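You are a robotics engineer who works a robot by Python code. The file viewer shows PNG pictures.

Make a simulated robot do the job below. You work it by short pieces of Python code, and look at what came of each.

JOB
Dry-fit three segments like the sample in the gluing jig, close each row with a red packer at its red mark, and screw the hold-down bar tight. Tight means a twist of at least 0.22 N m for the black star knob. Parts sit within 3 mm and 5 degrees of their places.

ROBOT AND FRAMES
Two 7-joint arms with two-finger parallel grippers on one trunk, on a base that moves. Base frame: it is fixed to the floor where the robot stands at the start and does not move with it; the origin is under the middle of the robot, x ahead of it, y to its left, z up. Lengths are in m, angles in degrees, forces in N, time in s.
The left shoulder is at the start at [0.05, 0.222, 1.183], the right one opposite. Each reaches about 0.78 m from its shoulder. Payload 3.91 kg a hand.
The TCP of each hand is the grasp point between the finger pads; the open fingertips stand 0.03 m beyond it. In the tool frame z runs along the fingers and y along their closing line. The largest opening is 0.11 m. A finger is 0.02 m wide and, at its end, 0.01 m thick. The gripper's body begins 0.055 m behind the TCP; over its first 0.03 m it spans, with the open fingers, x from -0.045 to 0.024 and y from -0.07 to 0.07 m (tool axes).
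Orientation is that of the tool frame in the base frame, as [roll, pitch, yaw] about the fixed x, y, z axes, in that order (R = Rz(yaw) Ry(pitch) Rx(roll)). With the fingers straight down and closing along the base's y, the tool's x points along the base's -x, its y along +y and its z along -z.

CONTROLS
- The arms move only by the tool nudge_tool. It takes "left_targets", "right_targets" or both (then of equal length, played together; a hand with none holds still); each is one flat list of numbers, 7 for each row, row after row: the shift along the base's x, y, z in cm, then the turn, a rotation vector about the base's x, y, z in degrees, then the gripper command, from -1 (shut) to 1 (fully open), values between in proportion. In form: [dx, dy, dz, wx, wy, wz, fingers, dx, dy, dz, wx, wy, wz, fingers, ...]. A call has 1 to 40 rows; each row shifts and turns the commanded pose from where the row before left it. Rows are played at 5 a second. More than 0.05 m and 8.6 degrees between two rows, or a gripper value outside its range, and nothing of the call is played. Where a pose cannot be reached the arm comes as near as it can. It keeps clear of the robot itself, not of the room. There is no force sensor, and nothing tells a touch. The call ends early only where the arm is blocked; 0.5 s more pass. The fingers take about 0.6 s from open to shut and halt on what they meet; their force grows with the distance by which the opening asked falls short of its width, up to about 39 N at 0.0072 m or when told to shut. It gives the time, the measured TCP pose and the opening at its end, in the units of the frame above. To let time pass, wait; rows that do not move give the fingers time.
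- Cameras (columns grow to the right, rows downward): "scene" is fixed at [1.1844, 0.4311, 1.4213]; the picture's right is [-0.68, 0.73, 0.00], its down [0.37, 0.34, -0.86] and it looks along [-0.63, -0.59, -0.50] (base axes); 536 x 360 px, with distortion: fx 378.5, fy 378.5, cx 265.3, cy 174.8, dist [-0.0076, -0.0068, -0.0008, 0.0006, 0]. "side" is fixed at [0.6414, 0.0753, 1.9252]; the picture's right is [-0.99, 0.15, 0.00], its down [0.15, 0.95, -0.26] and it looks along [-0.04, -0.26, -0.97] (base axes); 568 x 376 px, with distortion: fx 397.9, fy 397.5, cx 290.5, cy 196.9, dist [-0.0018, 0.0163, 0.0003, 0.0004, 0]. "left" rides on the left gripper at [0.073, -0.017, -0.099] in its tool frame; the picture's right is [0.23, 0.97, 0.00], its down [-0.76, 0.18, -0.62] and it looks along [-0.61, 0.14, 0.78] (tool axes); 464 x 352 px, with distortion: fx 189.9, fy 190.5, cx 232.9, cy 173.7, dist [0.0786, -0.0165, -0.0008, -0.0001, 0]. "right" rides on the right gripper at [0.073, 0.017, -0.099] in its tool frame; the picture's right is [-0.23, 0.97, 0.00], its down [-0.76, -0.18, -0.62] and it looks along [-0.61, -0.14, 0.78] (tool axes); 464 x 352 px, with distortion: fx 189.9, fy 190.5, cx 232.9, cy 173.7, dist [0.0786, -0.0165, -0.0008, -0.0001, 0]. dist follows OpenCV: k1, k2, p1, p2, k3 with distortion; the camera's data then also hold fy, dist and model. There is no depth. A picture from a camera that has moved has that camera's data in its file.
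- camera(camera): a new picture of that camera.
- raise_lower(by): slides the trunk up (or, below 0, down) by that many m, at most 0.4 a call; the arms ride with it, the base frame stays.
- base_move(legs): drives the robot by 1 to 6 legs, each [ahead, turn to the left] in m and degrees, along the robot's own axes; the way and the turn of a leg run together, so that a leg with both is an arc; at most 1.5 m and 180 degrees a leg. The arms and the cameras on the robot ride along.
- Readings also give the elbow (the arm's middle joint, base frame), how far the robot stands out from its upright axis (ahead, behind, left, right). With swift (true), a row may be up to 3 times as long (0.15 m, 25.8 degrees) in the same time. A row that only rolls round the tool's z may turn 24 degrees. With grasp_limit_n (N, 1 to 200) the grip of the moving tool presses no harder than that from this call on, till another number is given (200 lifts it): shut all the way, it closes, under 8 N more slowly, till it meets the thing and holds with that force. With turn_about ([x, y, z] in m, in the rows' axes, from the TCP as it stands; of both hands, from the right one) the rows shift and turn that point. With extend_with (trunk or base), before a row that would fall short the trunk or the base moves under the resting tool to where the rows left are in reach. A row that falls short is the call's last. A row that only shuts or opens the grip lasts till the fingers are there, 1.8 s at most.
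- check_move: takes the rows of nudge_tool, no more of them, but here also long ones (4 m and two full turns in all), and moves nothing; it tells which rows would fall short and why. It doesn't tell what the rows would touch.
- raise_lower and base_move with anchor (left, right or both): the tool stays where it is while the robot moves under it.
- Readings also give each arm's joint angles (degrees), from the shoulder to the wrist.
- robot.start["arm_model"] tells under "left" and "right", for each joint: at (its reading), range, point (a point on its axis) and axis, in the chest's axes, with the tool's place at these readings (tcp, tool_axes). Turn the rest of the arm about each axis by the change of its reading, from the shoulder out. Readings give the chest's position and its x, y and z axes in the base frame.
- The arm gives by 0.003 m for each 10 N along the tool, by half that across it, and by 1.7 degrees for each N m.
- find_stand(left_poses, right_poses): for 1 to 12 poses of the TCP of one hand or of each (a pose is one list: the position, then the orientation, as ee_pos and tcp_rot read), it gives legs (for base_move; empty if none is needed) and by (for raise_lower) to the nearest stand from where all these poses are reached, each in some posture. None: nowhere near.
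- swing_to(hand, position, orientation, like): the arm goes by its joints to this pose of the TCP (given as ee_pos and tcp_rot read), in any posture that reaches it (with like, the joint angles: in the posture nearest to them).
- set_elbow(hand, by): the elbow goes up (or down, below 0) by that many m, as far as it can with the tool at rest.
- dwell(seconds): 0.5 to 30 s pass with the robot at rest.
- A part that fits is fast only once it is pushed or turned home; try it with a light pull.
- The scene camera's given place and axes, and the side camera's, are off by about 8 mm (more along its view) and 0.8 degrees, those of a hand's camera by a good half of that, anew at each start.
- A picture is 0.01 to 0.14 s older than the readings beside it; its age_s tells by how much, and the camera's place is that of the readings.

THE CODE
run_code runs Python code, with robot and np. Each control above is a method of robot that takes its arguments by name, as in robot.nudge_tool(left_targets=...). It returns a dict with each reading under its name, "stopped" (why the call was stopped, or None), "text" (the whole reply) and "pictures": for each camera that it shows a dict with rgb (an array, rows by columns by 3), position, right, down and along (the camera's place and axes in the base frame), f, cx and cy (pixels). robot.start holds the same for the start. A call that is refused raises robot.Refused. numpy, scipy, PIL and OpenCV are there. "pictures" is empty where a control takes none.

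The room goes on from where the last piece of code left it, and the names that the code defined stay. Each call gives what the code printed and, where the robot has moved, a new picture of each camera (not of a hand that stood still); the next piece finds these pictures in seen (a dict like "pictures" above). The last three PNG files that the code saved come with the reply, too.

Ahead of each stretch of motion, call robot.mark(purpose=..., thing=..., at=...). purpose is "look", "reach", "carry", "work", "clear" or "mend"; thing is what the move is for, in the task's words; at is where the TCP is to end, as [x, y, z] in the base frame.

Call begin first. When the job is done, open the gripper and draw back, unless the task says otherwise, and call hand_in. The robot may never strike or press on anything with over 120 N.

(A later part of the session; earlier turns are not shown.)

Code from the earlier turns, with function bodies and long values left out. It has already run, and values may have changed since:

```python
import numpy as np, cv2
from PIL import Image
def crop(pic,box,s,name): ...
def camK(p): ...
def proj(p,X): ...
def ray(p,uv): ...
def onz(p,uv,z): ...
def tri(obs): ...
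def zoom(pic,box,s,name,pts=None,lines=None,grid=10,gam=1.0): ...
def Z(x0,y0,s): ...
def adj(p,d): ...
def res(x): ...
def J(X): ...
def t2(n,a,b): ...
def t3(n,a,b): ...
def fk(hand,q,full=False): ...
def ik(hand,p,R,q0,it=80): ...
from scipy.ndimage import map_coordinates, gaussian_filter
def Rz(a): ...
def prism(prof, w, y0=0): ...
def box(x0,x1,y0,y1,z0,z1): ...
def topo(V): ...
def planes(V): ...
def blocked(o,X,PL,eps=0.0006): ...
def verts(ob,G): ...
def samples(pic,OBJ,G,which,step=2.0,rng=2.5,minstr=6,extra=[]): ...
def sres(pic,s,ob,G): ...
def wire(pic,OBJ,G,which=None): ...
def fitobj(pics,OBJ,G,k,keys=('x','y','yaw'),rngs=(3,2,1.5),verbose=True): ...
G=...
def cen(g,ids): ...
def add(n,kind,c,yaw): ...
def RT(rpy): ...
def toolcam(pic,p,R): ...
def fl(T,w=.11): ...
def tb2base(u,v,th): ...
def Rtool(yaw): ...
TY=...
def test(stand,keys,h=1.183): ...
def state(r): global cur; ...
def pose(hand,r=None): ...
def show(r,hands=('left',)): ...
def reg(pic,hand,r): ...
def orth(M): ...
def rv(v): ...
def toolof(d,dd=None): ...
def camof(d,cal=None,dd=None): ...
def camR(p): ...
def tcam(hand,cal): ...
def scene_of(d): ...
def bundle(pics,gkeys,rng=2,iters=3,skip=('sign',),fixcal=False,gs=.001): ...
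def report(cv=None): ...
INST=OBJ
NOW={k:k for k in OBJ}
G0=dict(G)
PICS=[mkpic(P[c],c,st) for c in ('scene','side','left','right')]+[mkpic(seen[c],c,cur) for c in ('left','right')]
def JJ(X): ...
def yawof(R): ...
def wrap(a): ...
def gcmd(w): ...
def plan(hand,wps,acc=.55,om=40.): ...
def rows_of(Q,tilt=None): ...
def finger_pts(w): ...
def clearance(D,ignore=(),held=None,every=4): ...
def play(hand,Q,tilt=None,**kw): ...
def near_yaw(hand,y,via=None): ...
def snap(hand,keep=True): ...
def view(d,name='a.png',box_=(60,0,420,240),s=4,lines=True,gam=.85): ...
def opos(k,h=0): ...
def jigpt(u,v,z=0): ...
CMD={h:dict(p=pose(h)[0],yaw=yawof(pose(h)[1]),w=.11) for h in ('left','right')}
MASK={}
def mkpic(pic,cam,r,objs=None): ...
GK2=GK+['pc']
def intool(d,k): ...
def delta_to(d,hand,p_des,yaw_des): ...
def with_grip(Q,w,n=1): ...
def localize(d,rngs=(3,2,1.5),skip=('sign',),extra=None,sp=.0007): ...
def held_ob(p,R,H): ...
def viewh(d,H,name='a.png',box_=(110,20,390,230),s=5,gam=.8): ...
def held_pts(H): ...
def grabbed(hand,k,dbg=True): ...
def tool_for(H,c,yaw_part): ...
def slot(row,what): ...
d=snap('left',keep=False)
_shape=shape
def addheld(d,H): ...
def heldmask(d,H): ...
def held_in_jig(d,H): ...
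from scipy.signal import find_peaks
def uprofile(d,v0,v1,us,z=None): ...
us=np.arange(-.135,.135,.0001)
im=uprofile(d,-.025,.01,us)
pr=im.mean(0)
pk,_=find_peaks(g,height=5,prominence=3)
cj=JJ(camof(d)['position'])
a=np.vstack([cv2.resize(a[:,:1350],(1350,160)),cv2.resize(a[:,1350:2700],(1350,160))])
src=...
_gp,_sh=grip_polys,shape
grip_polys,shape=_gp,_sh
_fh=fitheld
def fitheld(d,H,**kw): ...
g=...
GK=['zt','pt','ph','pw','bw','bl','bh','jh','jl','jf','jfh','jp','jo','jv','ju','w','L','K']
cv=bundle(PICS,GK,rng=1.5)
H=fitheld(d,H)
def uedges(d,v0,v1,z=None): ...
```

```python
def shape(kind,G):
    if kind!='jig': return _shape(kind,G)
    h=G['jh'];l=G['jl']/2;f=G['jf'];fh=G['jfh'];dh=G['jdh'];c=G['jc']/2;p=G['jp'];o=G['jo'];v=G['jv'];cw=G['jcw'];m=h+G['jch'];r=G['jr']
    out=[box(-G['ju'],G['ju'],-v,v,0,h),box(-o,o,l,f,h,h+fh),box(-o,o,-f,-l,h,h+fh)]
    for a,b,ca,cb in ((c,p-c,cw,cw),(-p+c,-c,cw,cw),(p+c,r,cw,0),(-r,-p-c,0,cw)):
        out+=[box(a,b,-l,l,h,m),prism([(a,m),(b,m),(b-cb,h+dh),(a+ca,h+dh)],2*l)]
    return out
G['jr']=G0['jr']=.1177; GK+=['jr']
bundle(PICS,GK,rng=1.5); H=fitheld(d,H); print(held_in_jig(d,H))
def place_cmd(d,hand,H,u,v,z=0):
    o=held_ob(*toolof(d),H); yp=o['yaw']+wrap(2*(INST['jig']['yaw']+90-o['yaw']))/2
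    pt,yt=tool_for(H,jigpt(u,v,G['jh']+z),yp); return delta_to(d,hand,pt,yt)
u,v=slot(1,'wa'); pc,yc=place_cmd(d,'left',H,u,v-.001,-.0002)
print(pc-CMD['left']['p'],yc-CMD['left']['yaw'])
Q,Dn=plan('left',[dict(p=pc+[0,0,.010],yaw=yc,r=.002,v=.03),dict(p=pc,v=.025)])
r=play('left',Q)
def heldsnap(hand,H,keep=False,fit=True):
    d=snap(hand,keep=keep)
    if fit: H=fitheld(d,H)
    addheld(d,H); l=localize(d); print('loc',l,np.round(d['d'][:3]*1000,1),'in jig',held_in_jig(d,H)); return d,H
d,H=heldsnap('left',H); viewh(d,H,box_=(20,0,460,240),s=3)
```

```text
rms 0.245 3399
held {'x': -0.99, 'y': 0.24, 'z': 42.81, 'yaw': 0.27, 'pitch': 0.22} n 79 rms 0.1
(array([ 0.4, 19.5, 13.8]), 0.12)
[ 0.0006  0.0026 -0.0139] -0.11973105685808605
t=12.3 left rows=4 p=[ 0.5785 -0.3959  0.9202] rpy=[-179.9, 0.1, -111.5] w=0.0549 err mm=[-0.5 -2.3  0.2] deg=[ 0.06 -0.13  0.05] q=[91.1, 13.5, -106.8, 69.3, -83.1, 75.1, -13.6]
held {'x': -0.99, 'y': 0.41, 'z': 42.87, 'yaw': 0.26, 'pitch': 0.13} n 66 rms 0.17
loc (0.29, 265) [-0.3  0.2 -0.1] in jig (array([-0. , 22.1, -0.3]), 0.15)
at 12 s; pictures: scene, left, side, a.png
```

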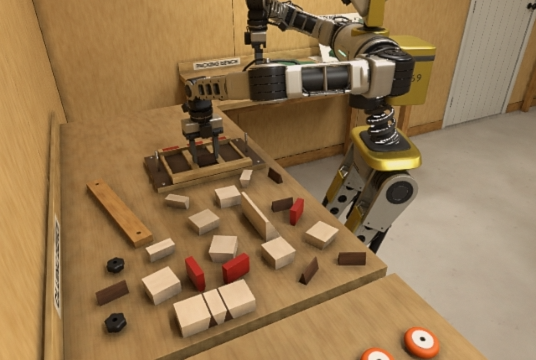

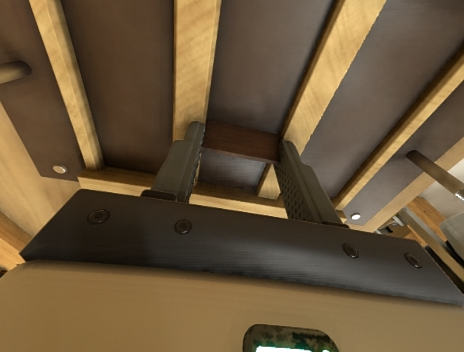

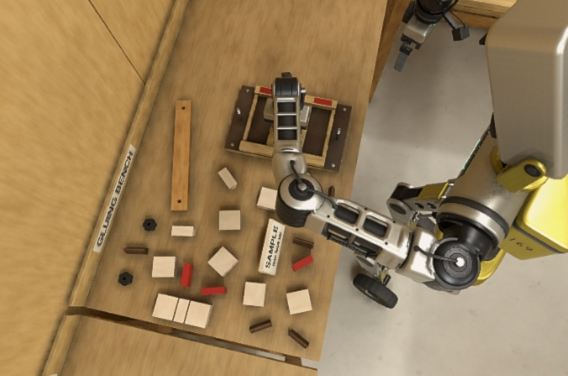

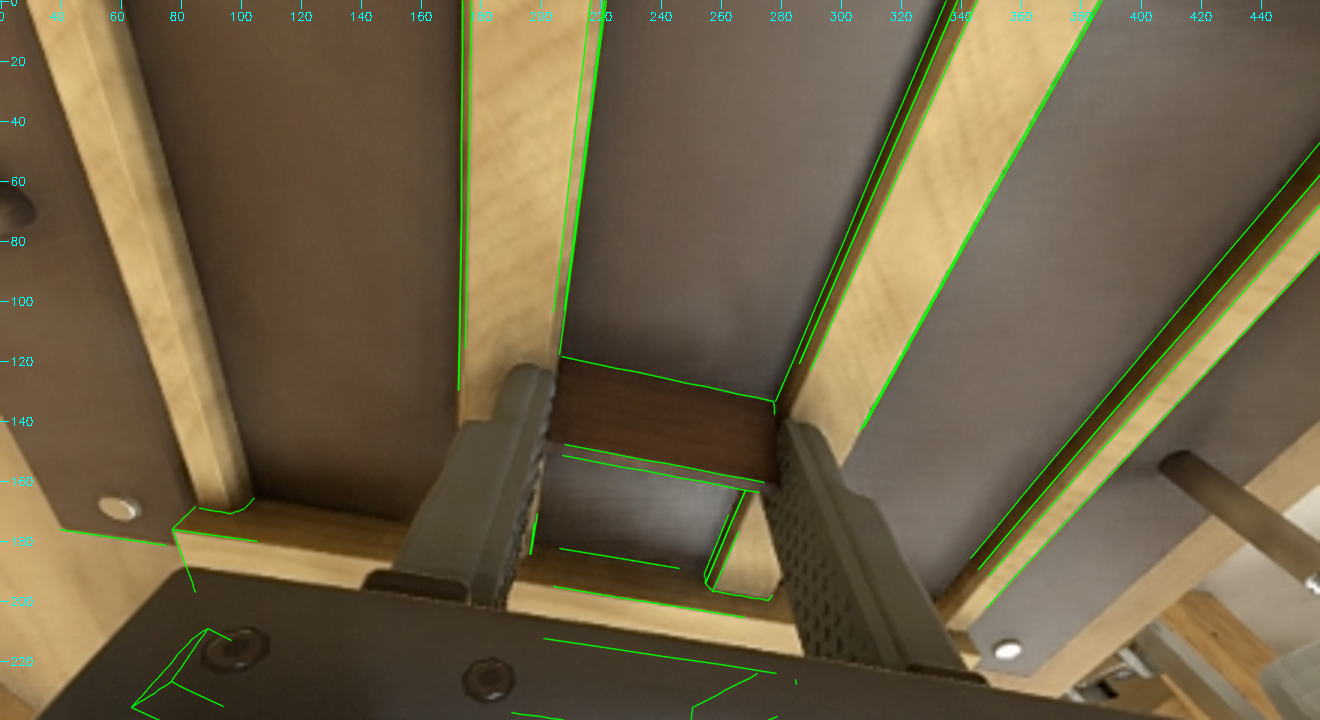

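```python
src5=r'''
def rebase(hand,d):
    p,R=toolof(d); c=CMD[hand]; c['p']=p.copy(); c['yaw']+=wrap(yawof(R)-c['yaw'])
def fl(p): return [float(x) for x in p]
def injig(i): o=INST[i]; return np.round(JJ([o['x'],o['y'],0])[:2],1).tolist(),round(wrap(2*(o['yaw']-INST['jig']['yaw']-90))/2,1)
def release(hand,H,d,thing,w=.064):
    o=held_ob(*toolof(d),H); k=H['name']; INST[k+'*']=dict(kind=H['kind'],x=float(o['x']),y=float(o['y']),yaw=o['yaw'],inj=True); NOW[k]=k+'*'
    c=CMD[hand]; robot.mark(purpose='clear',thing=thing,at=fl(c['p']))
    q=np.r_[c['p'],c['yaw'],c['w']]; play(hand,with_grip(q[None],w))
    d=snap(hand); print('loc',localize(d)); fitrow(d,[k]); return d
def fitrow(d,ks,rngs=(3,2,1.5)):
    for k in ks:
        fitobj([camof(d)],scene_of(d),G,NOW[k],verbose=False,rngs=rngs); print('  ',k,injig(NOW[k]))
def reach(hand,k,thing,yaw=None,w=.074,hov=.085,zc=.108,gz=.042,dry=False,via=None):
    c=CMD[hand]; o=INST[NOW[k]]; y=yaw if yaw is not None else TY[k]
    y=near_yaw(hand,y+wrap(2*(o['yaw']-y))/2,via); h=opos(k,hov); p0=c['p']; z=G['zt']+zc
    Q,Dn=plan(hand,[dict(p=[p0[0],p0[1],p0[2]+.024],v=.12),dict(p=[p0[0],p0[1],max(z,p0[2]+.04)],r=.03),dict(p=[h[0],h[1],max(z,h[2]+.015)],yaw=y,w=w,r=.03),dict(p=h,v=.12)])
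    cl=clearance(Dn[Dn[:,2]>p0[2]+.024] if (Dn[:,2]>p0[2]+.024).any() else Dn); print('clear',cl)
    chk=robot.check_move(**{hand+'_targets':fl(rows_of(Q).ravel())})['text']
    if dry or min(cl.values())<3 or 'every row is in reach' not in chk: print(chk); raise RuntimeError('not played')
    robot.mark(purpose='reach',thing=thing,at=fl(opos(k,gz))); play(hand,Q)
    return look(hand,k)
def look(hand,k):
    d=snap(hand); print('loc',localize(d),np.round(d['d'][:3]*1000,1)); o=dict(INST[NOW[k]])
    r=fitobj([camof(d)],scene_of(d),G,NOW[k],verbose=False); n=INST[NOW[k]]
    print(k,'shift mm',round((n['x']-o['x'])*1000,1),round((n['y']-o['y'])*1000,1),'deg',round(n['yaw']-o['yaw'],2),'n',len(r.fun),'rms',round(float(np.sqrt(np.mean(r.fun**2))),2))
    rebase(hand,d); return d
def grasp(hand,k,gz=.042,w=.051,dx=0):
    c=CMD[hand]; y=c['yaw']+wrap(2*(INST[NOW[k]]['yaw']-c['yaw']))/2; pc=opos(k,gz)+Rtool(y)@[dx,0,0]
    Q,Dn=plan(hand,[dict(p=pc+[0,0,.025],yaw=y,r=.01,v=.12),dict(p=pc,v=.08)]); cl=clearance(Dn); print('clear',cl)
    if min(cl.values())<2.5: raise RuntimeError('not played')
    play(hand,with_grip(np.vstack([Q,Q[-1]]),w)); return grabbed(hand,k)
def carry(hand,H,row,what,thing,dv=0,hov=.014,zc=.058,yawt=None):
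    u,v=slot(row,what); yt0=INST['jig']['yaw']-90 if yawt is None else yawt
    pt,yt=tool_for(H,jigpt(u,v+dv,G['jh']),yt0+(0 if abs(wrap(H['yaw']))<90 else 180)); yt=near_yaw(hand,yt)
    c=CMD[hand]; p0=c['p']; z=G['zt']+H['z']+zc
    Q,Dn=plan(hand,[dict(p=p0+[0,0,.012],v=.1),dict(p=[p0[0],p0[1],z],r=.03,v=.16),dict(p=[pt[0],pt[1],max(z,pt[2]+hov+.012)],yaw=yt,r=.025),dict(p=pt+[0,0,hov],v=.12)])
    cl=clearance(Dn[Dn[:,2]>p0[2]+.012],held=(held_pts(H),.056)); print('clear',cl)
    chk=robot.check_move(**{hand+'_targets':fl(rows_of(Q).ravel())})['text']
    if min(cl.values())<3 or 'every row is in reach' not in chk: print(chk); raise RuntimeError('not played')
    robot.mark(purpose='carry',thing=thing,at=fl(pt)); play(hand,Q)
    d,H=heldsnap(hand,H,keep=True); rebase(hand,d); return d,H
def lower(hand,d,H,row,steps):
    """steps: (v, z, speed) of the held part in the jig"""
    u=slot(row,'b1')[0]; W_=[]
    for v,z,sp in steps:
        pc,yc=place_cmd(d,hand,H,u,v,z); W_.append(dict(p=pc,yaw=yc,r=.002,v=sp))
    Q,Dn=plan(hand,W_); play(hand,Q); return heldsnap(hand,H)
'''
exec(src5)
rebase('left',d)
d=release('left',H,d,'dark wedge of the first segment')
d=reach('left','w3','second dark wedge of the first segment',w=.070); viewh(d,None,box_=(20,0,460,240),s=3)
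```

```text
t=12.9 left rows=1 p=[ 0.5785 -0.3959  0.9201] rpy=[-179.9, 0.1, -111.5] w=0.0644 err mm=[-0.6  0.2  1.1] deg=[ 0.06 -0.13 -0.02] q=[91.1, 13.5, -106.8, 69.3, -83.1, 75.0, -13.7]
loc (0.27, 371)
   w2 ([0.1, 22.0], 0.0)
clear {'w2': 9.6, 'p3': 19.2, 'w3': 28.1, 'sign': 28.2}
t=15.9 left rows=12 p=[ 0.5843 -0.0814  0.9437] rpy=[179.9, -0.1, -115.7] w=0.0699 err mm=[-1.   1.2  0.8] deg=[-0.05  0.13  0.02] q=[101.2, 77.6, -113.7, 132.2, -96.8, 79.0, -17.9]
loc (0.18, 298) [ 0.2 -0.4  0.8]
w3 shift mm -0.2 0.1 deg -0.19 n 90 rms 0.12
at 16 s; pictures: scene, left, side, a.png
```

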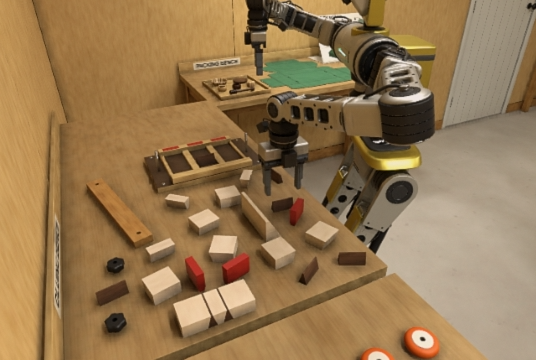

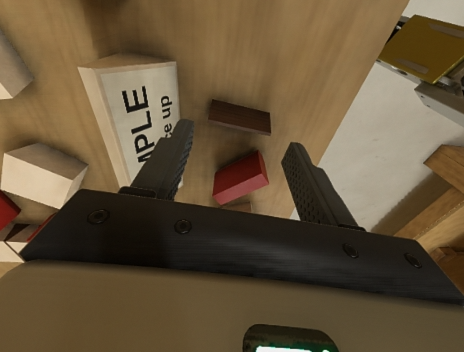

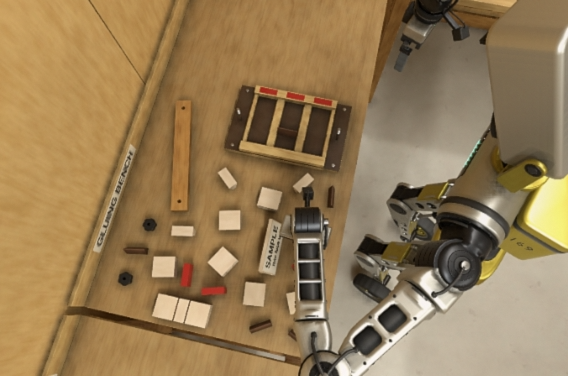

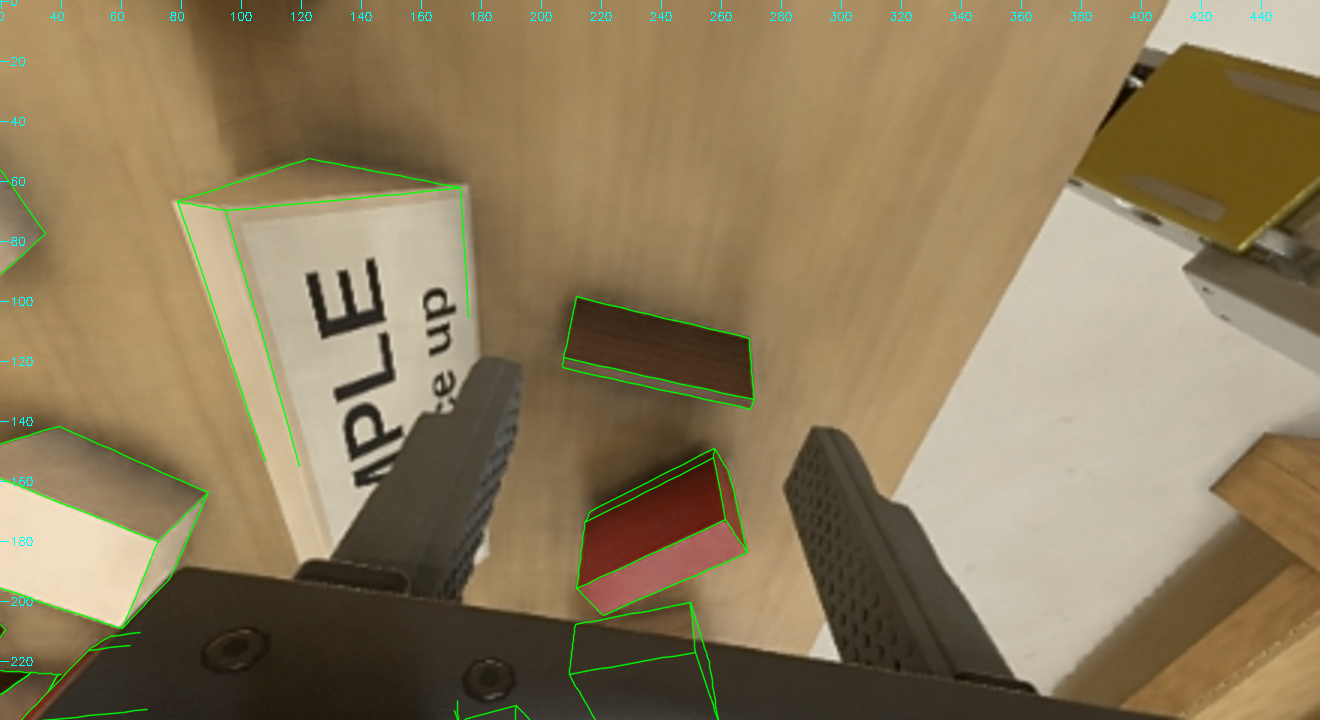

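```python
d,H=grasp('left','w3')
d,H=carry('left',H,1,'wb','second dark wedge of the first segment',dv=-.0025)
q,a=held_in_jig(d,H); v=slot(1,'wb')[1]-.0025
assert abs(q[0])<4 and abs(q[1]-v*1000)<4 and abs(a)<2
d,H=lower('left',d,H,1,[(v,.010,.03),(v,-.0002,.025)]); viewh(d,H,box_=(20,0,460,240),s=3)
```

```text
clear {'w3': 7.0, 'table': 12.0, 'sign': 18.1, 'p3': 19.3}
t=17.7 left rows=6 p=[ 0.5843 -0.0806  0.8983] rpy=[179.7, 0.0, -116.2] w=0.0551 err mm=[-0.7  1.9 -1.6] deg=[ 0.13  0.27 -0.3 ] q=[95.1, 75.2, -118.2, 129.4, -104.1, 71.5, -17.0]
loc (0.2, 79) [0.8 0.2 0.2]
before closing, in tool [ 0.8 -0.7 40.2]
held {'x': 0.25, 'y': 0.1, 'yaw': 0.24} n 74 rms 0.09
clear {'jig': 6.2, 'w2': 10.0, 'p3': 14.4, 'table': 14.8}
t=20.7 left rows=13 p=[ 0.569  -0.4216  0.929 ] rpy=[-179.6, 0.1, -112.0] w=0.0551 err mm=[ 0.7  1.4 -1.7] deg=[-0.06 -0.41 -0.39] q=[90.4, 8.0, -105.3, 62.3, -82.7, 76.8, -15.4]
held {'x': 0.13, 'y': 0.29, 'z': 40.38, 'yaw': 0.25, 'pitch': 0.05} n 81 rms 0.1
loc (0.24, 430) [0.1 0.9 0.5] in jig (array([ 0.4, -6.8, 12.4]), -0.33)
t=21.6 left rows=3 p=[ 0.5692 -0.4232  0.9179] rpy=[-179.8, 0.1, -111.5] w=0.0551 err mm=[0.8 0.  1.3] deg=[ 0.02 -0.22  0.12] q=[89.2, 7.5, -105.8, 61.5, -83.2, 75.7, -15.1]
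held {'x': 0.22, 'y': 0.29, 'z': 40.46, 'yaw': 0.2, 'pitch': -0.28} n 71 rms 0.1
loc (0.25, 431) [-0.3  1.3 -0.5] in jig (array([ 0. , -7.7,  0.4]), 0.15)
at 22 s; pictures: scene, left, side, a.png
```

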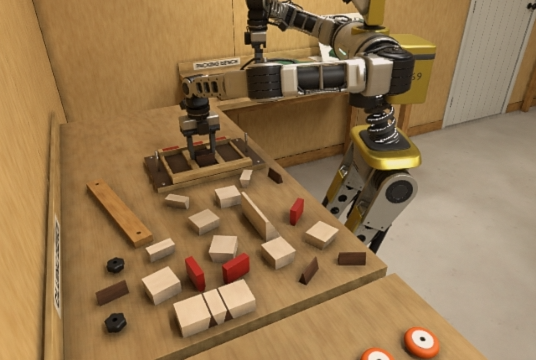

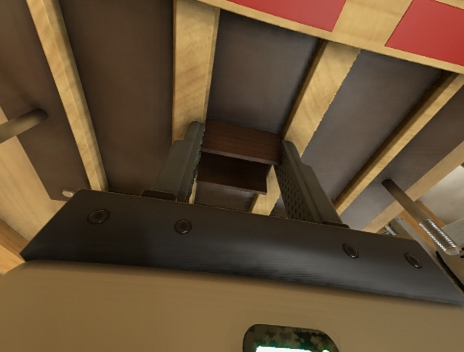

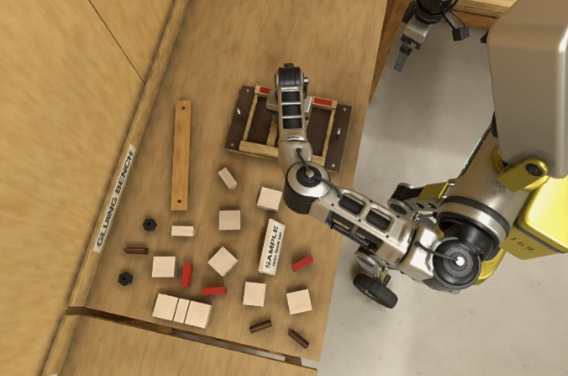

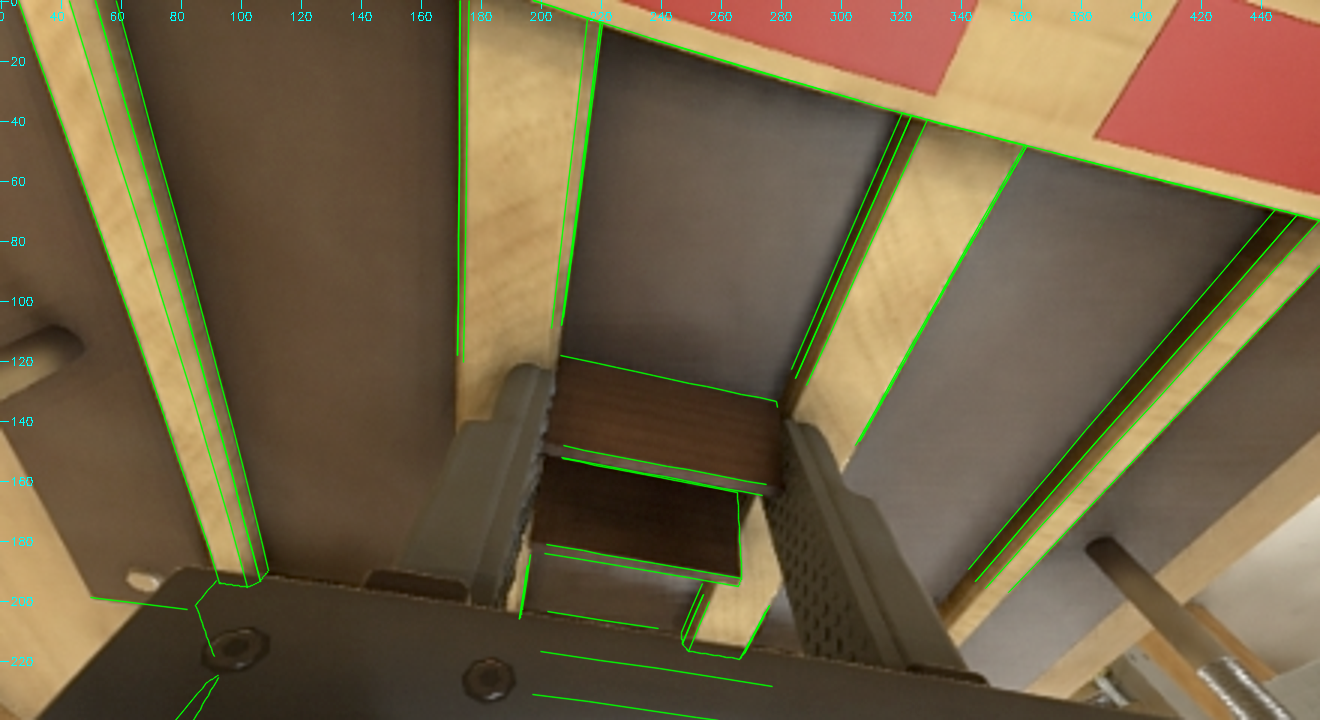

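```python
rebase('left',d); d=release('left',H,d,'second dark wedge of the first segment'); fitrow(d,['w2'])
d=reach('left','k1','keystone of the first segment',gz=.048); viewh(d,None,box_=(20,0,460,240),s=3)
```

```text
t=22.2 left rows=1 p=[ 0.5692 -0.4233  0.9179] rpy=[-179.7, 0.1, -111.6] w=0.0644 err mm=[ 0.7 -0.7  0.7] deg=[-0.02 -0.32 -0.17] q=[89.2, 7.5, -105.8, 61.5, -83.3, 75.7, -15.1]
loc (0.4, 548)
   w3 ([-0.2, -8.1], 0.1)
   w2 ([0.3, 21.1], -1.5)
clear {'w3': 8.0, 'w2': 17.3, 'jig': 19.4, 'D': 27.0}
t=24.7 left rows=11 p=[ 0.5578 -0.2405  0.944 ] rpy=[179.8, 0.1, -55.6] w=0.0741 err mm=[-0.8  0.6  1.1] deg=[-0.03  0.22 -0.05] q=[100.3, 41.7, -112.4, 112.2, -88.4, 72.7, 56.2]
loc (0.18, 222) [ 0.9 -0.3  0.3]
k1 shift mm -0.0 0.0 deg 0.02 n 103 rms 0.18
at 25 s; pictures: scene, left, side, a.png
```

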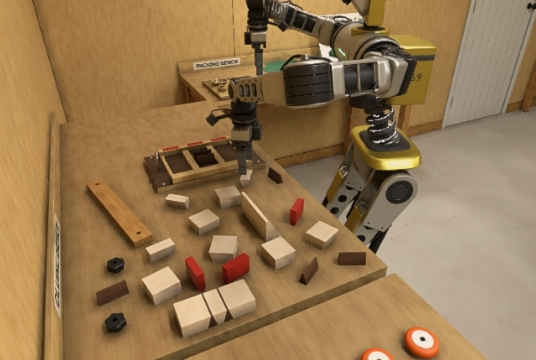

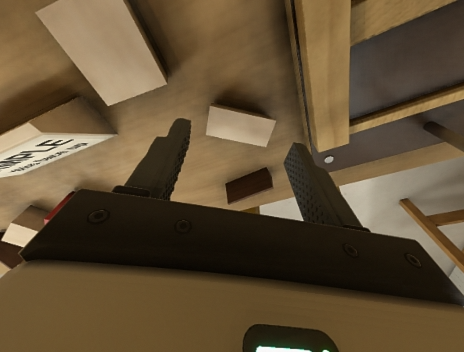

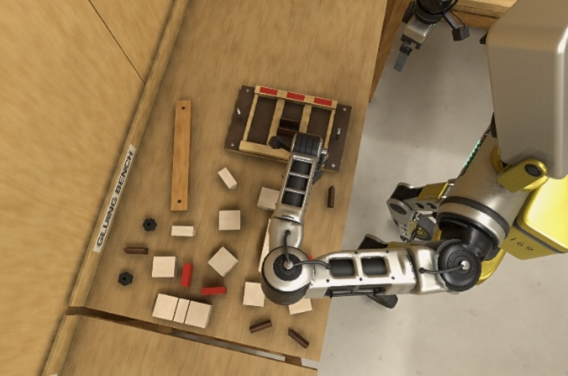

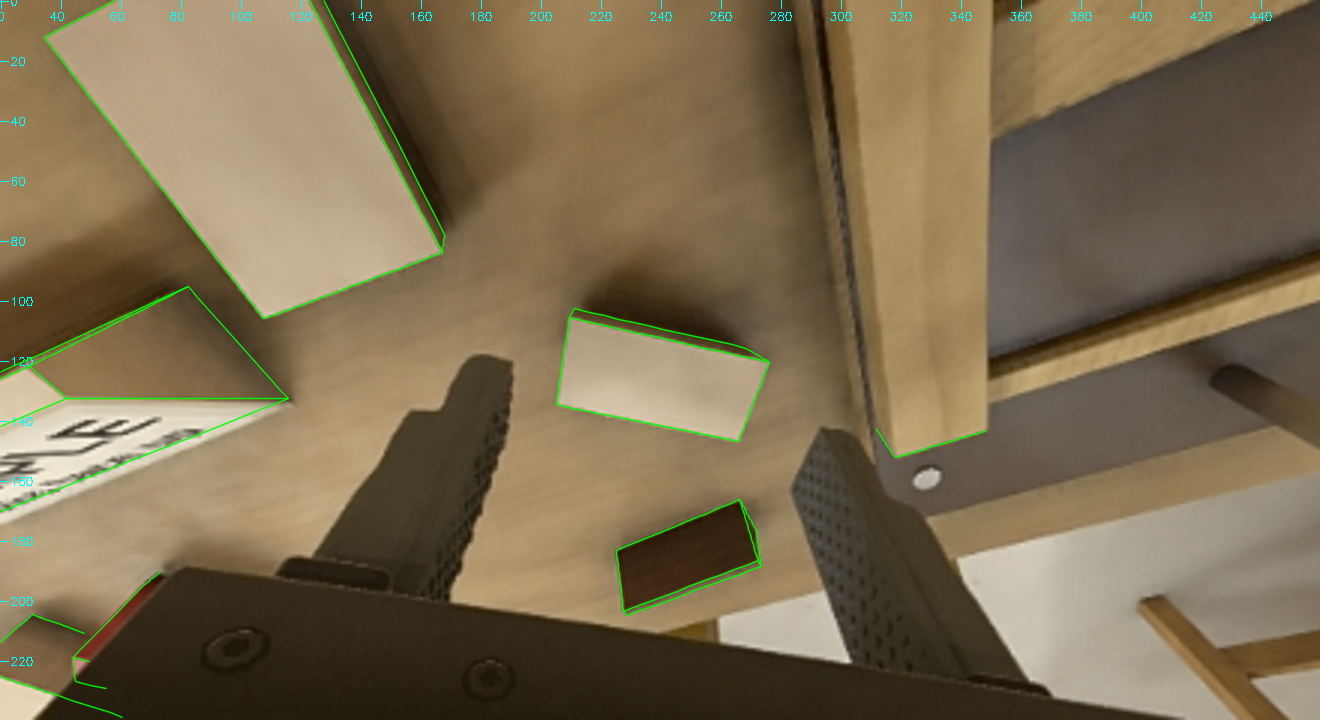

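```python
old="""                if min(Vc[a,2],Vc[b,2])<.02 or max(np.linalg.norm(Vc[[a,b],:2],axis=1)/Vc[[a,b],2])>1.7: continue
                weak="""
assert old in src
src=src.replace(old,"""                tt=np.linspace(0,1,41); Y=Vc[a]+(Vc[b]-Vc[a])*tt[:,None]; okk=(Y[:,2]>.02)&(np.abs(Y[:,0])<1.2*Y[:,2])&(np.abs(Y[:,1])<.92*Y[:,2])
                if okk.sum()<2: continue
                ta,tb=tt[okk][[0,-1]]
                weak=""")
src=src.replace("uv=proj(pic,V[[a,b]]); Lp=","uv=proj(pic,[V[a]+(V[b]-V[a])*ta,V[a]+(V[b]-V[a])*tb]); Lp=").replace("rows.append((vi,a,b,t,weak))","rows.append((vi,a,b,ta+(tb-ta)*t,weak))")
old="""                if min(Vc[a,2],Vc[b,2])<.02 or max(np.linalg.norm(Vc[[a,b],:2],axis=1)/Vc[[a,b],2])>1.7: continue
                X=V[a]+(V[b]-V[a])*np.linspace(0,1,13)[:,None]; ok=~blocked(o,X,PL); uv=proj(pic,X)"""
assert old in src
src=src.replace(old,"""                tt=np.linspace(0,1,41); Y=Vc[a]+(Vc[b]-Vc[a])*tt[:,None]; okk=(Y[:,2]>.02)&(np.abs(Y[:,0])<1.2*Y[:,2])&(np.abs(Y[:,1])<.92*Y[:,2])
                if okk.sum()<2: continue
                X=V[a]+(V[b]-V[a])*np.linspace(*tt[okk][[0,-1]],13)[:,None]; ok=~blocked(o,X,PL); uv=proj(pic,X)
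                if pic.get('hand_mask') is not None: ok&=~pic['hand_mask'][np.clip(uv[:,1].astype(int),0,351),np.clip(uv[:,0].astype(int),0,463)]""")
_gp,_sh=grip_polys,shape
exec(src); grip_polys,shape=_gp,_sh
_camof=camof
def camof(d,cal=None,dd=None):
    q=_camof(d,cal,dd); q['hand_mask']=MASK.get(d['cam']); return q
def setjig(k,u,v,a=0):
    o=INST[NOW[k]]; p=jigpt(u/1000,v/1000); o.update(x=float(p[0]),y=float(p[1]),yaw=o['yaw']+wrap(2*(INST['jig']['yaw']+90+a-o['yaw']))/2)
setjig('w2',.1,22.)
bundle(PICS,GK,rng=1.5); cv=bundle(PICS,GK,rng=1.5); report(cv); print(injig('w2*'),injig('w3*')); rebase('left',d)
d,H=grasp('left','k1',gz=.048)
d,H=carry('left',H,1,'key','keystone of the first segment',dv=-.0015,hov=.034,zc=.062); viewh(d,H,box_=(110,40,390,230),s=5)
```

```text
rms 0.239 5994
rms 0.237 5975
scene [7.07 4.75 1.16] [-0.55 -0.46  0.02] (array([1.29, 1.02, 1.15]), array([0.06, 0.07, 0.06]))
side [-2.02  2.14 -8.57] [-0.38 -0.18 -0.16] (array([2.63, 2.38, 1.39]), array([0.13, 0.14, 0.06]))
left [-3.59 -3.72  4.87] [-0.02 -0.4   0.22] (array([0.17, 0.16, 0.23]), array([0.04, 0.04, 0.06]))
right [ 5.12 -0.9   1.05] [ 0.16  0.45 -0.11] (array([0.28, 0.3 , 0.29]), array([0.09, 0.1 , 0.08]))
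{'zt': 858.01, 'H': 28.0, 'w': 55.88, 'uc': 7.5, 'L': 51.83, 'K': 25.79, 't': 3.0, 'pt': 15.74, 'pc': 2.69, 'ph': 44.95, 'pch': 10.0, 'pw': 55.66, 'bw': 44.11, 'bl': 319.92, 'bh': 19.51, 'jh': 18.27, 'jl': 153.08, 'jf': 100.58, 'jfh': 17.41, 'jdh': 7.8, 'jc': 57.0, 'jp': 79.85, 'jo': 119.41, 'jv': 101.87, 'ju': 163.42, 'jch': 5.0, 'jcw': 2.0, 'jr': 117.82}
left 0.11 [[0.1, -0.1], [0.2, -0.0], [0.0, -0.3], [-0.5, 0.6]]
right 0.11 [[-0.3, -0.6], [0.4, 0.8], [-0.0, -0.4], [-0.2, 0.3]]
([0.2, 21.6], -0.1) ([-0.1, -8.3], -0.0)
clear {'k1': 9.1, 'jig': 11.5, 'D': 15.9, 'table': 18.0}
t=26.7 left rows=6 p=[ 0.5577 -0.241   0.9054] rpy=[180.0, -0.1, -55.2] w=0.0553 err mm=[-0.8  0.2 -0.6] deg=[-0.08 -0.06  0.33] q=[97.1, 39.9, -115.9, 110.7, -92.3, 68.0, 57.9]
loc (0.22, 339) [-0.4  0.2 -0.1]
before closing, in tool [ 0.2 -1.3 47.4]
held {'x': -0.63, 'y': 0.34, 'yaw': 179.82} n 79 rms 0.1
clear {'w2': 8.7, 'w3': 10.0, 'table': 13.7, 'jig': 18.9}
t=29.3 left rows=11 p=[ 0.5718 -0.4101  0.957 ] rpy=[180.0, 0.2, -111.0] w=0.0553 err mm=[-2.  -0.3 -0.6] deg=[ 0.19 -0.07  0.22] q=[94.4, 11.0, -105.2, 67.2, -80.4, 78.7, -13.2]
held {'x': -0.49, 'y': 0.15, 'z': 47.23, 'yaw': 179.92, 'pitch': -0.04} n 82 rms 0.19
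loc (0.17, 491) [-0.8  0.4 -0.6] in jig (array([-1.9,  5.9, 32.7]), 0.32)
at 29 s; pictures: scene, left, side, a.png
```

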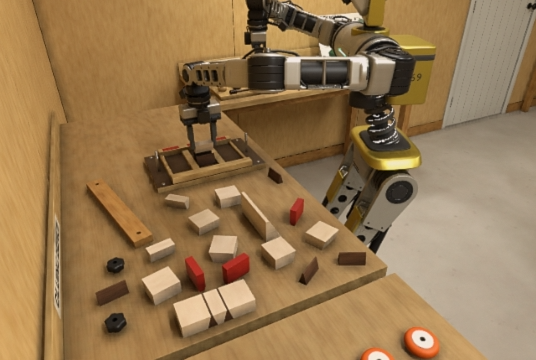

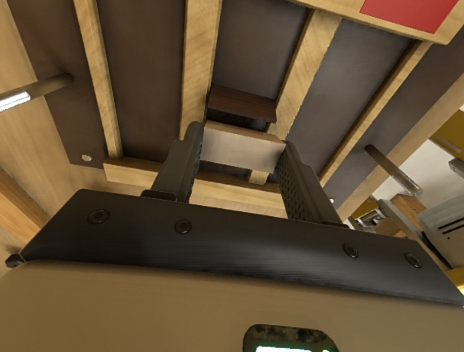

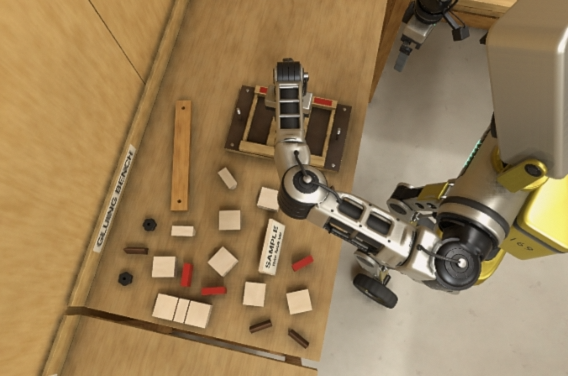

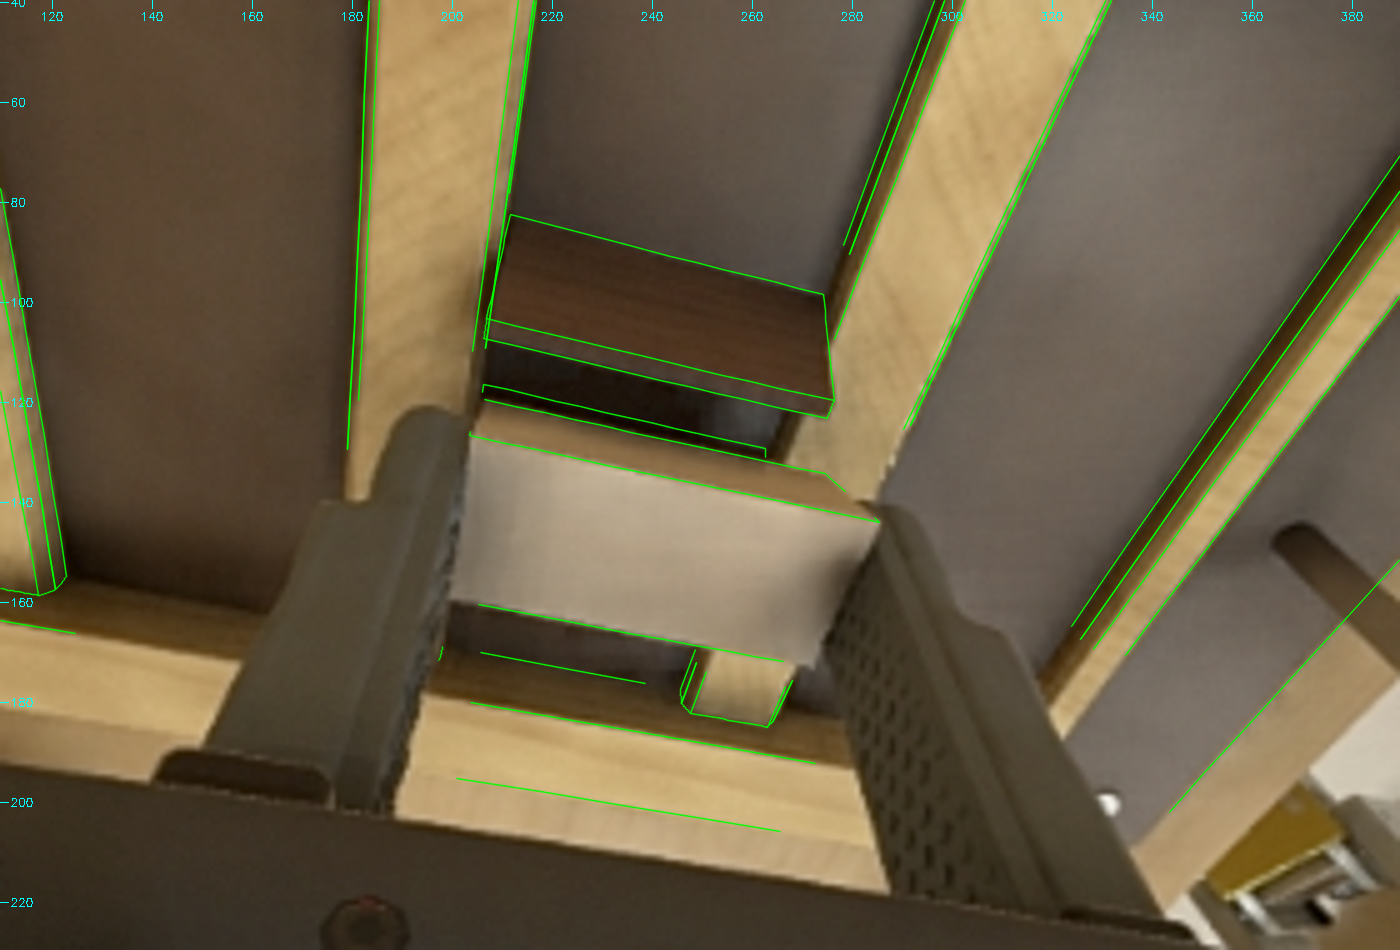

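```python
print(seen['left']['position']-d['raw']['position'])
d2=snap('left',keep=False); addheld(d2,H); print(localize(d2),held_in_jig(d2,H))
v=(injig('w2*')[0][1]+injig('w3*')[0][1])/2000; print(v)
d,H=lower('left',d2,H,1,[(v,.020,.06),(v,.008,.04),(v,-.0002,.025)]); viewh(d,H,box_=(110,40,390,230),s=5)
```

```text
[0. 0. 0.]
(0.17, 493) (array([-1.9,  5.9, 32.7]), 0.32)
0.0066500000000000005
t=30.6 left rows=5 p=[ 0.5743 -0.4102  0.9241] rpy=[-179.9, 0.1, -111.4] w=0.0553 err mm=[ 0.9 -0.   0.8] deg=[ 0.06 -0.13 -0.09] q=[91.1, 10.5, -106.5, 65.6, -82.2, 75.8, -14.4]
held {'x': -0.5, 'y': 0.15, 'z': 47.2, 'yaw': 179.79, 'pitch': 0.06} n 55 rms 0.1
loc (0.24, 520) [-0.5  1.1  0.1] in jig (array([0.6, 7.2, 1. ]), -0.22)
at 31 s; pictures: scene, left, side, a.png
```

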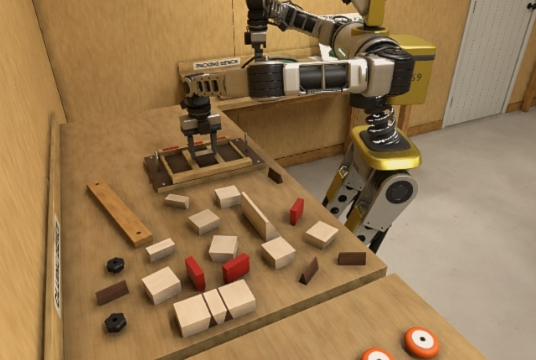

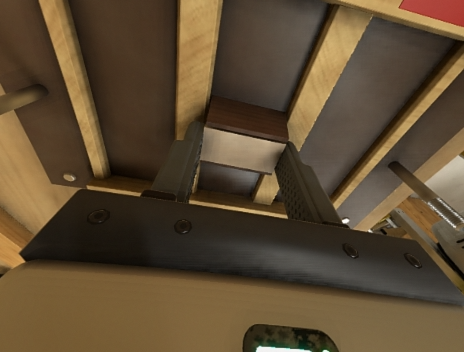

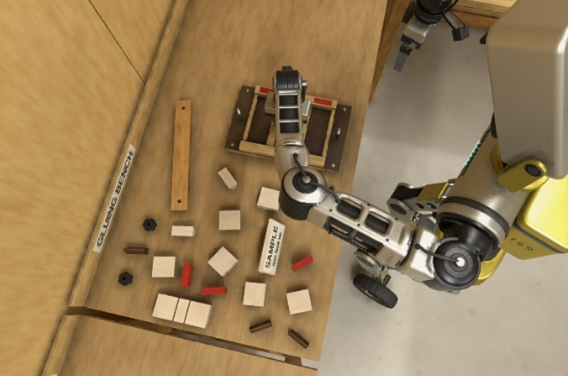

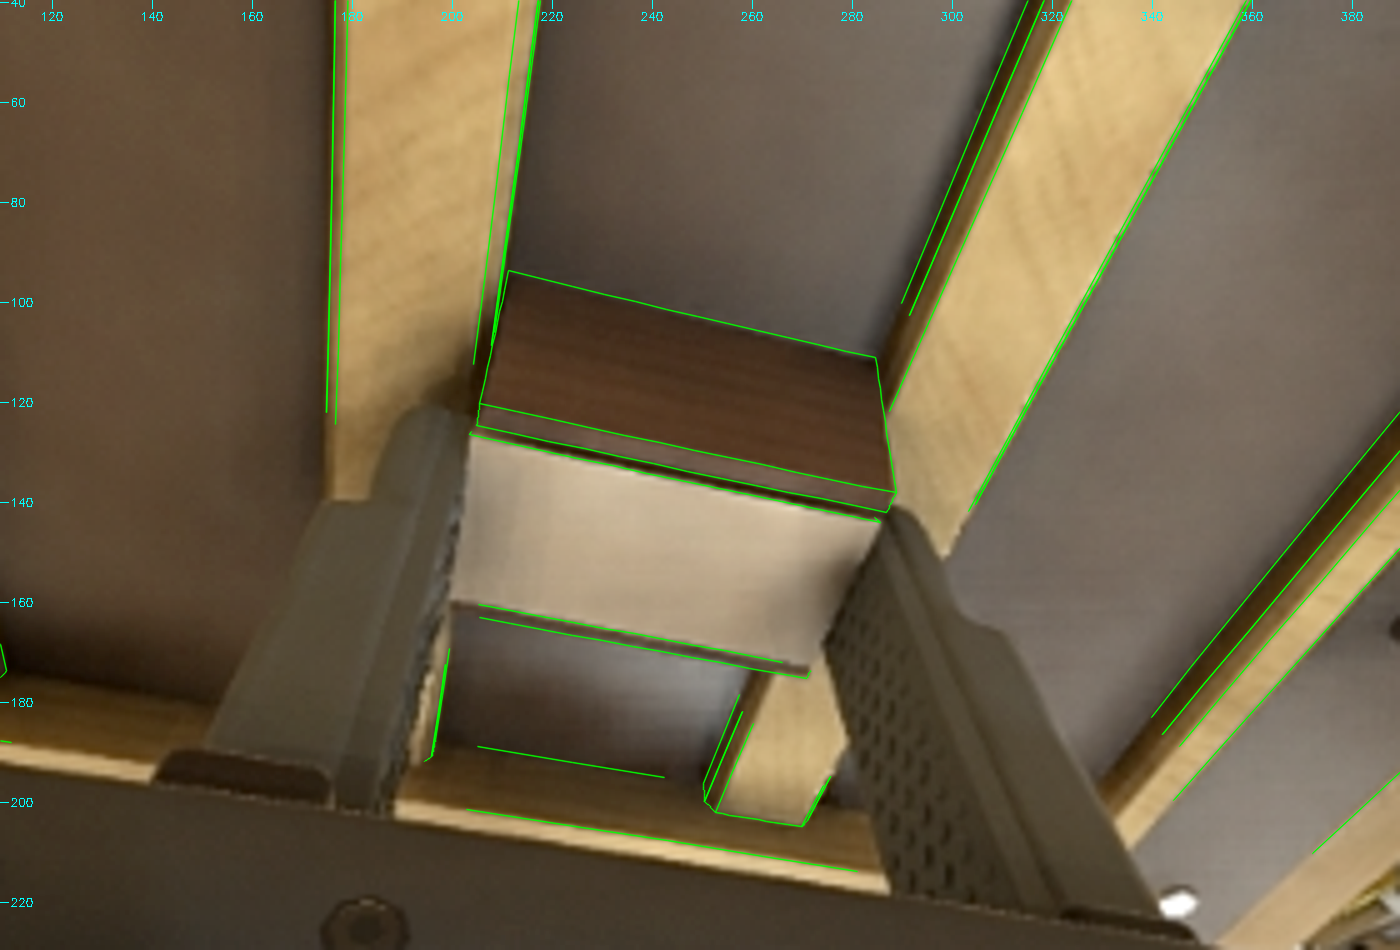

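```python
rebase('left',d); d=release('left',H,d,'keystone of the first segment'); fitrow(d,['w3'])
def heights(d,ks):
    for k in ks:
        S_={i:dict(o) for i,o in scene_of(d).items()}; fitobj([camof(d)],S_,G,NOW[k],keys=('x','y','yaw','dz'),verbose=False); print('  dz',k,round(S_[NOW[k]]['dz']*1000,1))
heights(d,['k1']); viewh(d,None,'b.png',box_=(160,70,340,210),s=7)
d=reach('left','D','first end block of the first segment',gz=.046); viewh(d,None,box_=(20,0,460,240),s=3)
```

```text
t=31.2 left rows=1 p=[ 0.5745 -0.41    0.9241] rpy=[-179.8, 0.1, -111.4] w=0.064 err mm=[ 0.3 -0.  -0.4] deg=[ 0.02 -0.22  0.  ] q=[91.1, 10.6, -106.5, 65.6, -82.2, 75.8, -14.4]
loc (0.31, 680)
   k1 ([0.3, 7.2], -0.3)
   w3 ([-0.4, -7.8], 0.7)
  dz k1 -0.5
clear {'w2': 15.1, 'w3': 15.1, 'k1': 15.1, 'D': 33.2}
t=33.6 left rows=9 p=[ 0.6569 -0.2122  0.9412] rpy=[180.0, 0.3, -113.9] w=0.074 err mm=[ 1.  -0.2 -1.8] deg=[ 0.27 -0.12 -0.15] q=[98.6, 50.3, -110.7, 100.3, -87.0, 75.5, -22.2]
loc (0.2, 265) [-0.2 -0.2  0.5]
D shift mm -0.0 -0.2 deg -0.01 n 79 rms 0.14
at 34 s; pictures: scene, left, side, b.png, a.png
```

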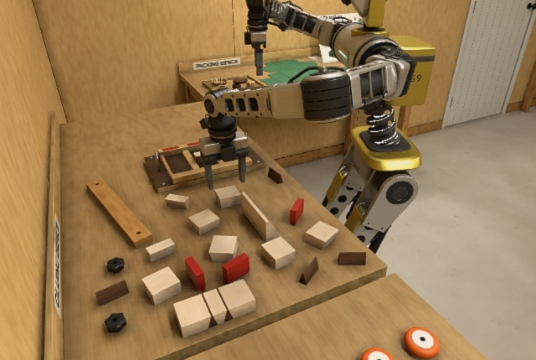

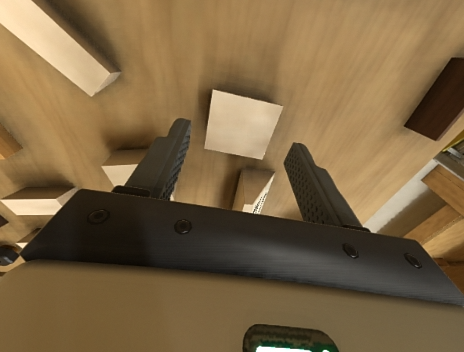

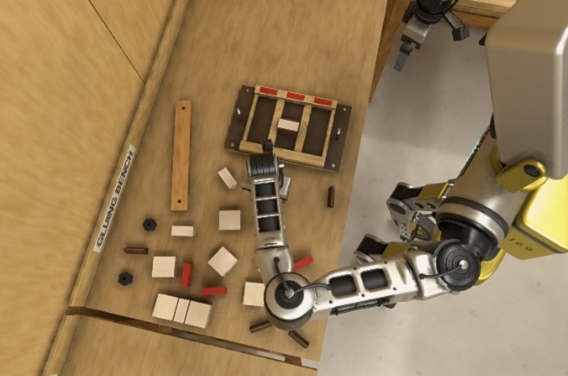

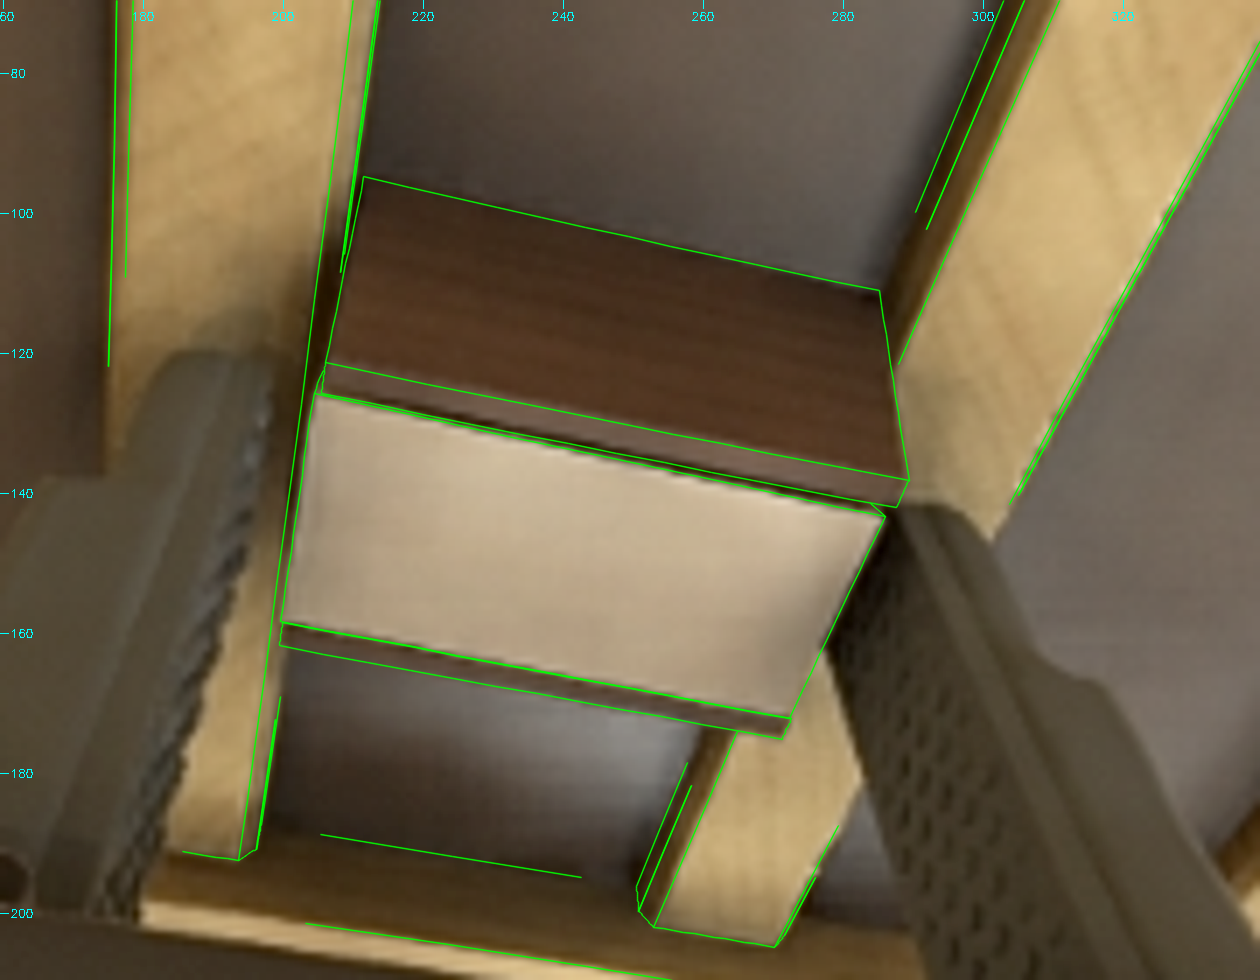

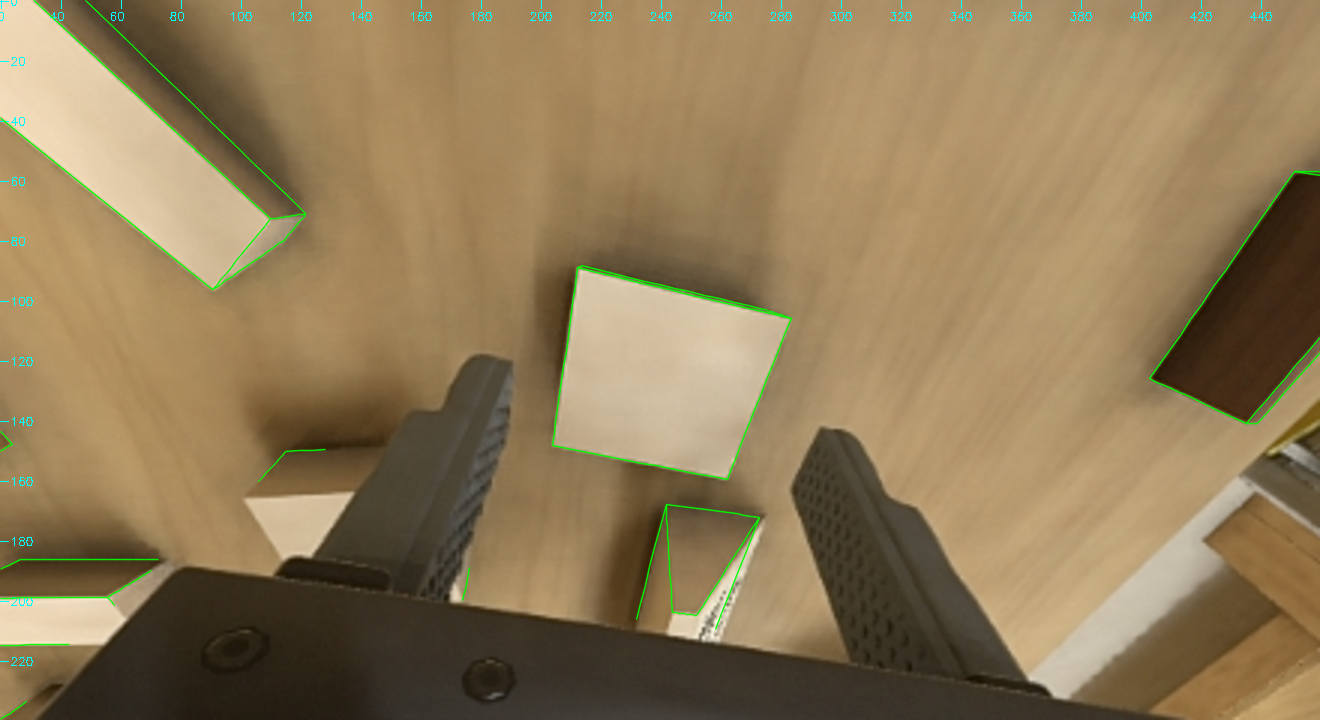

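```python
setjig('w3',-.1,-8.3)
d,H=grasp('left','D',gz=.046)
d,H=carry('left',H,1,'b1','first end block of the first segment',dv=-.003,hov=.026,zc=.058); viewh(d,H,box_=(110,40,390,230),s=5)
```

```text
clear {'D': 9.0, 'table': 16.0, 'C': 34.2, 'k2': 40.3}
t=35.4 left rows=6 p=[ 0.6553 -0.2118  0.9054] rpy=[179.9, 0.2, -113.3] w=0.0552 err mm=[-0.6  0.4  1.4] deg=[0.22 0.01 0.47] q=[94.3, 49.4, -112.0, 99.0, -90.2, 71.4, -21.2]
loc (0.17, 158) [ 0.2 -0.4 -0.2]
before closing, in tool [ 0.2 -0.  47.2]
held {'x': -0.05, 'y': 0.24, 'yaw': -0.38} n 101 rms 0.35
clear {'w2': 5.3, 'k1': 5.6, 'jig': 8.6, 'table': 11.8}
t=37.6 left rows=9 p=[ 0.5895 -0.3686  0.9492] rpy=[179.8, 0.0, -111.2] w=0.0552 err mm=[ 0.9  3.  -0.3] deg=[ 0.07  0.19 -0.19] q=[95.2, 19.8, -106.6, 77.0, -81.5, 76.8, -12.5]
held {'x': 0.18, 'y': 0.41, 'z': 47.34, 'yaw': -0.37, 'pitch': -0.49} n 102 rms 0.24
loc (0.23, 615) [0.1 0.3 0.6] in jig (array([-0. , 49.8, 26.6]), -0.13)
at 38 s; pictures: scene, left, side, a.png
```

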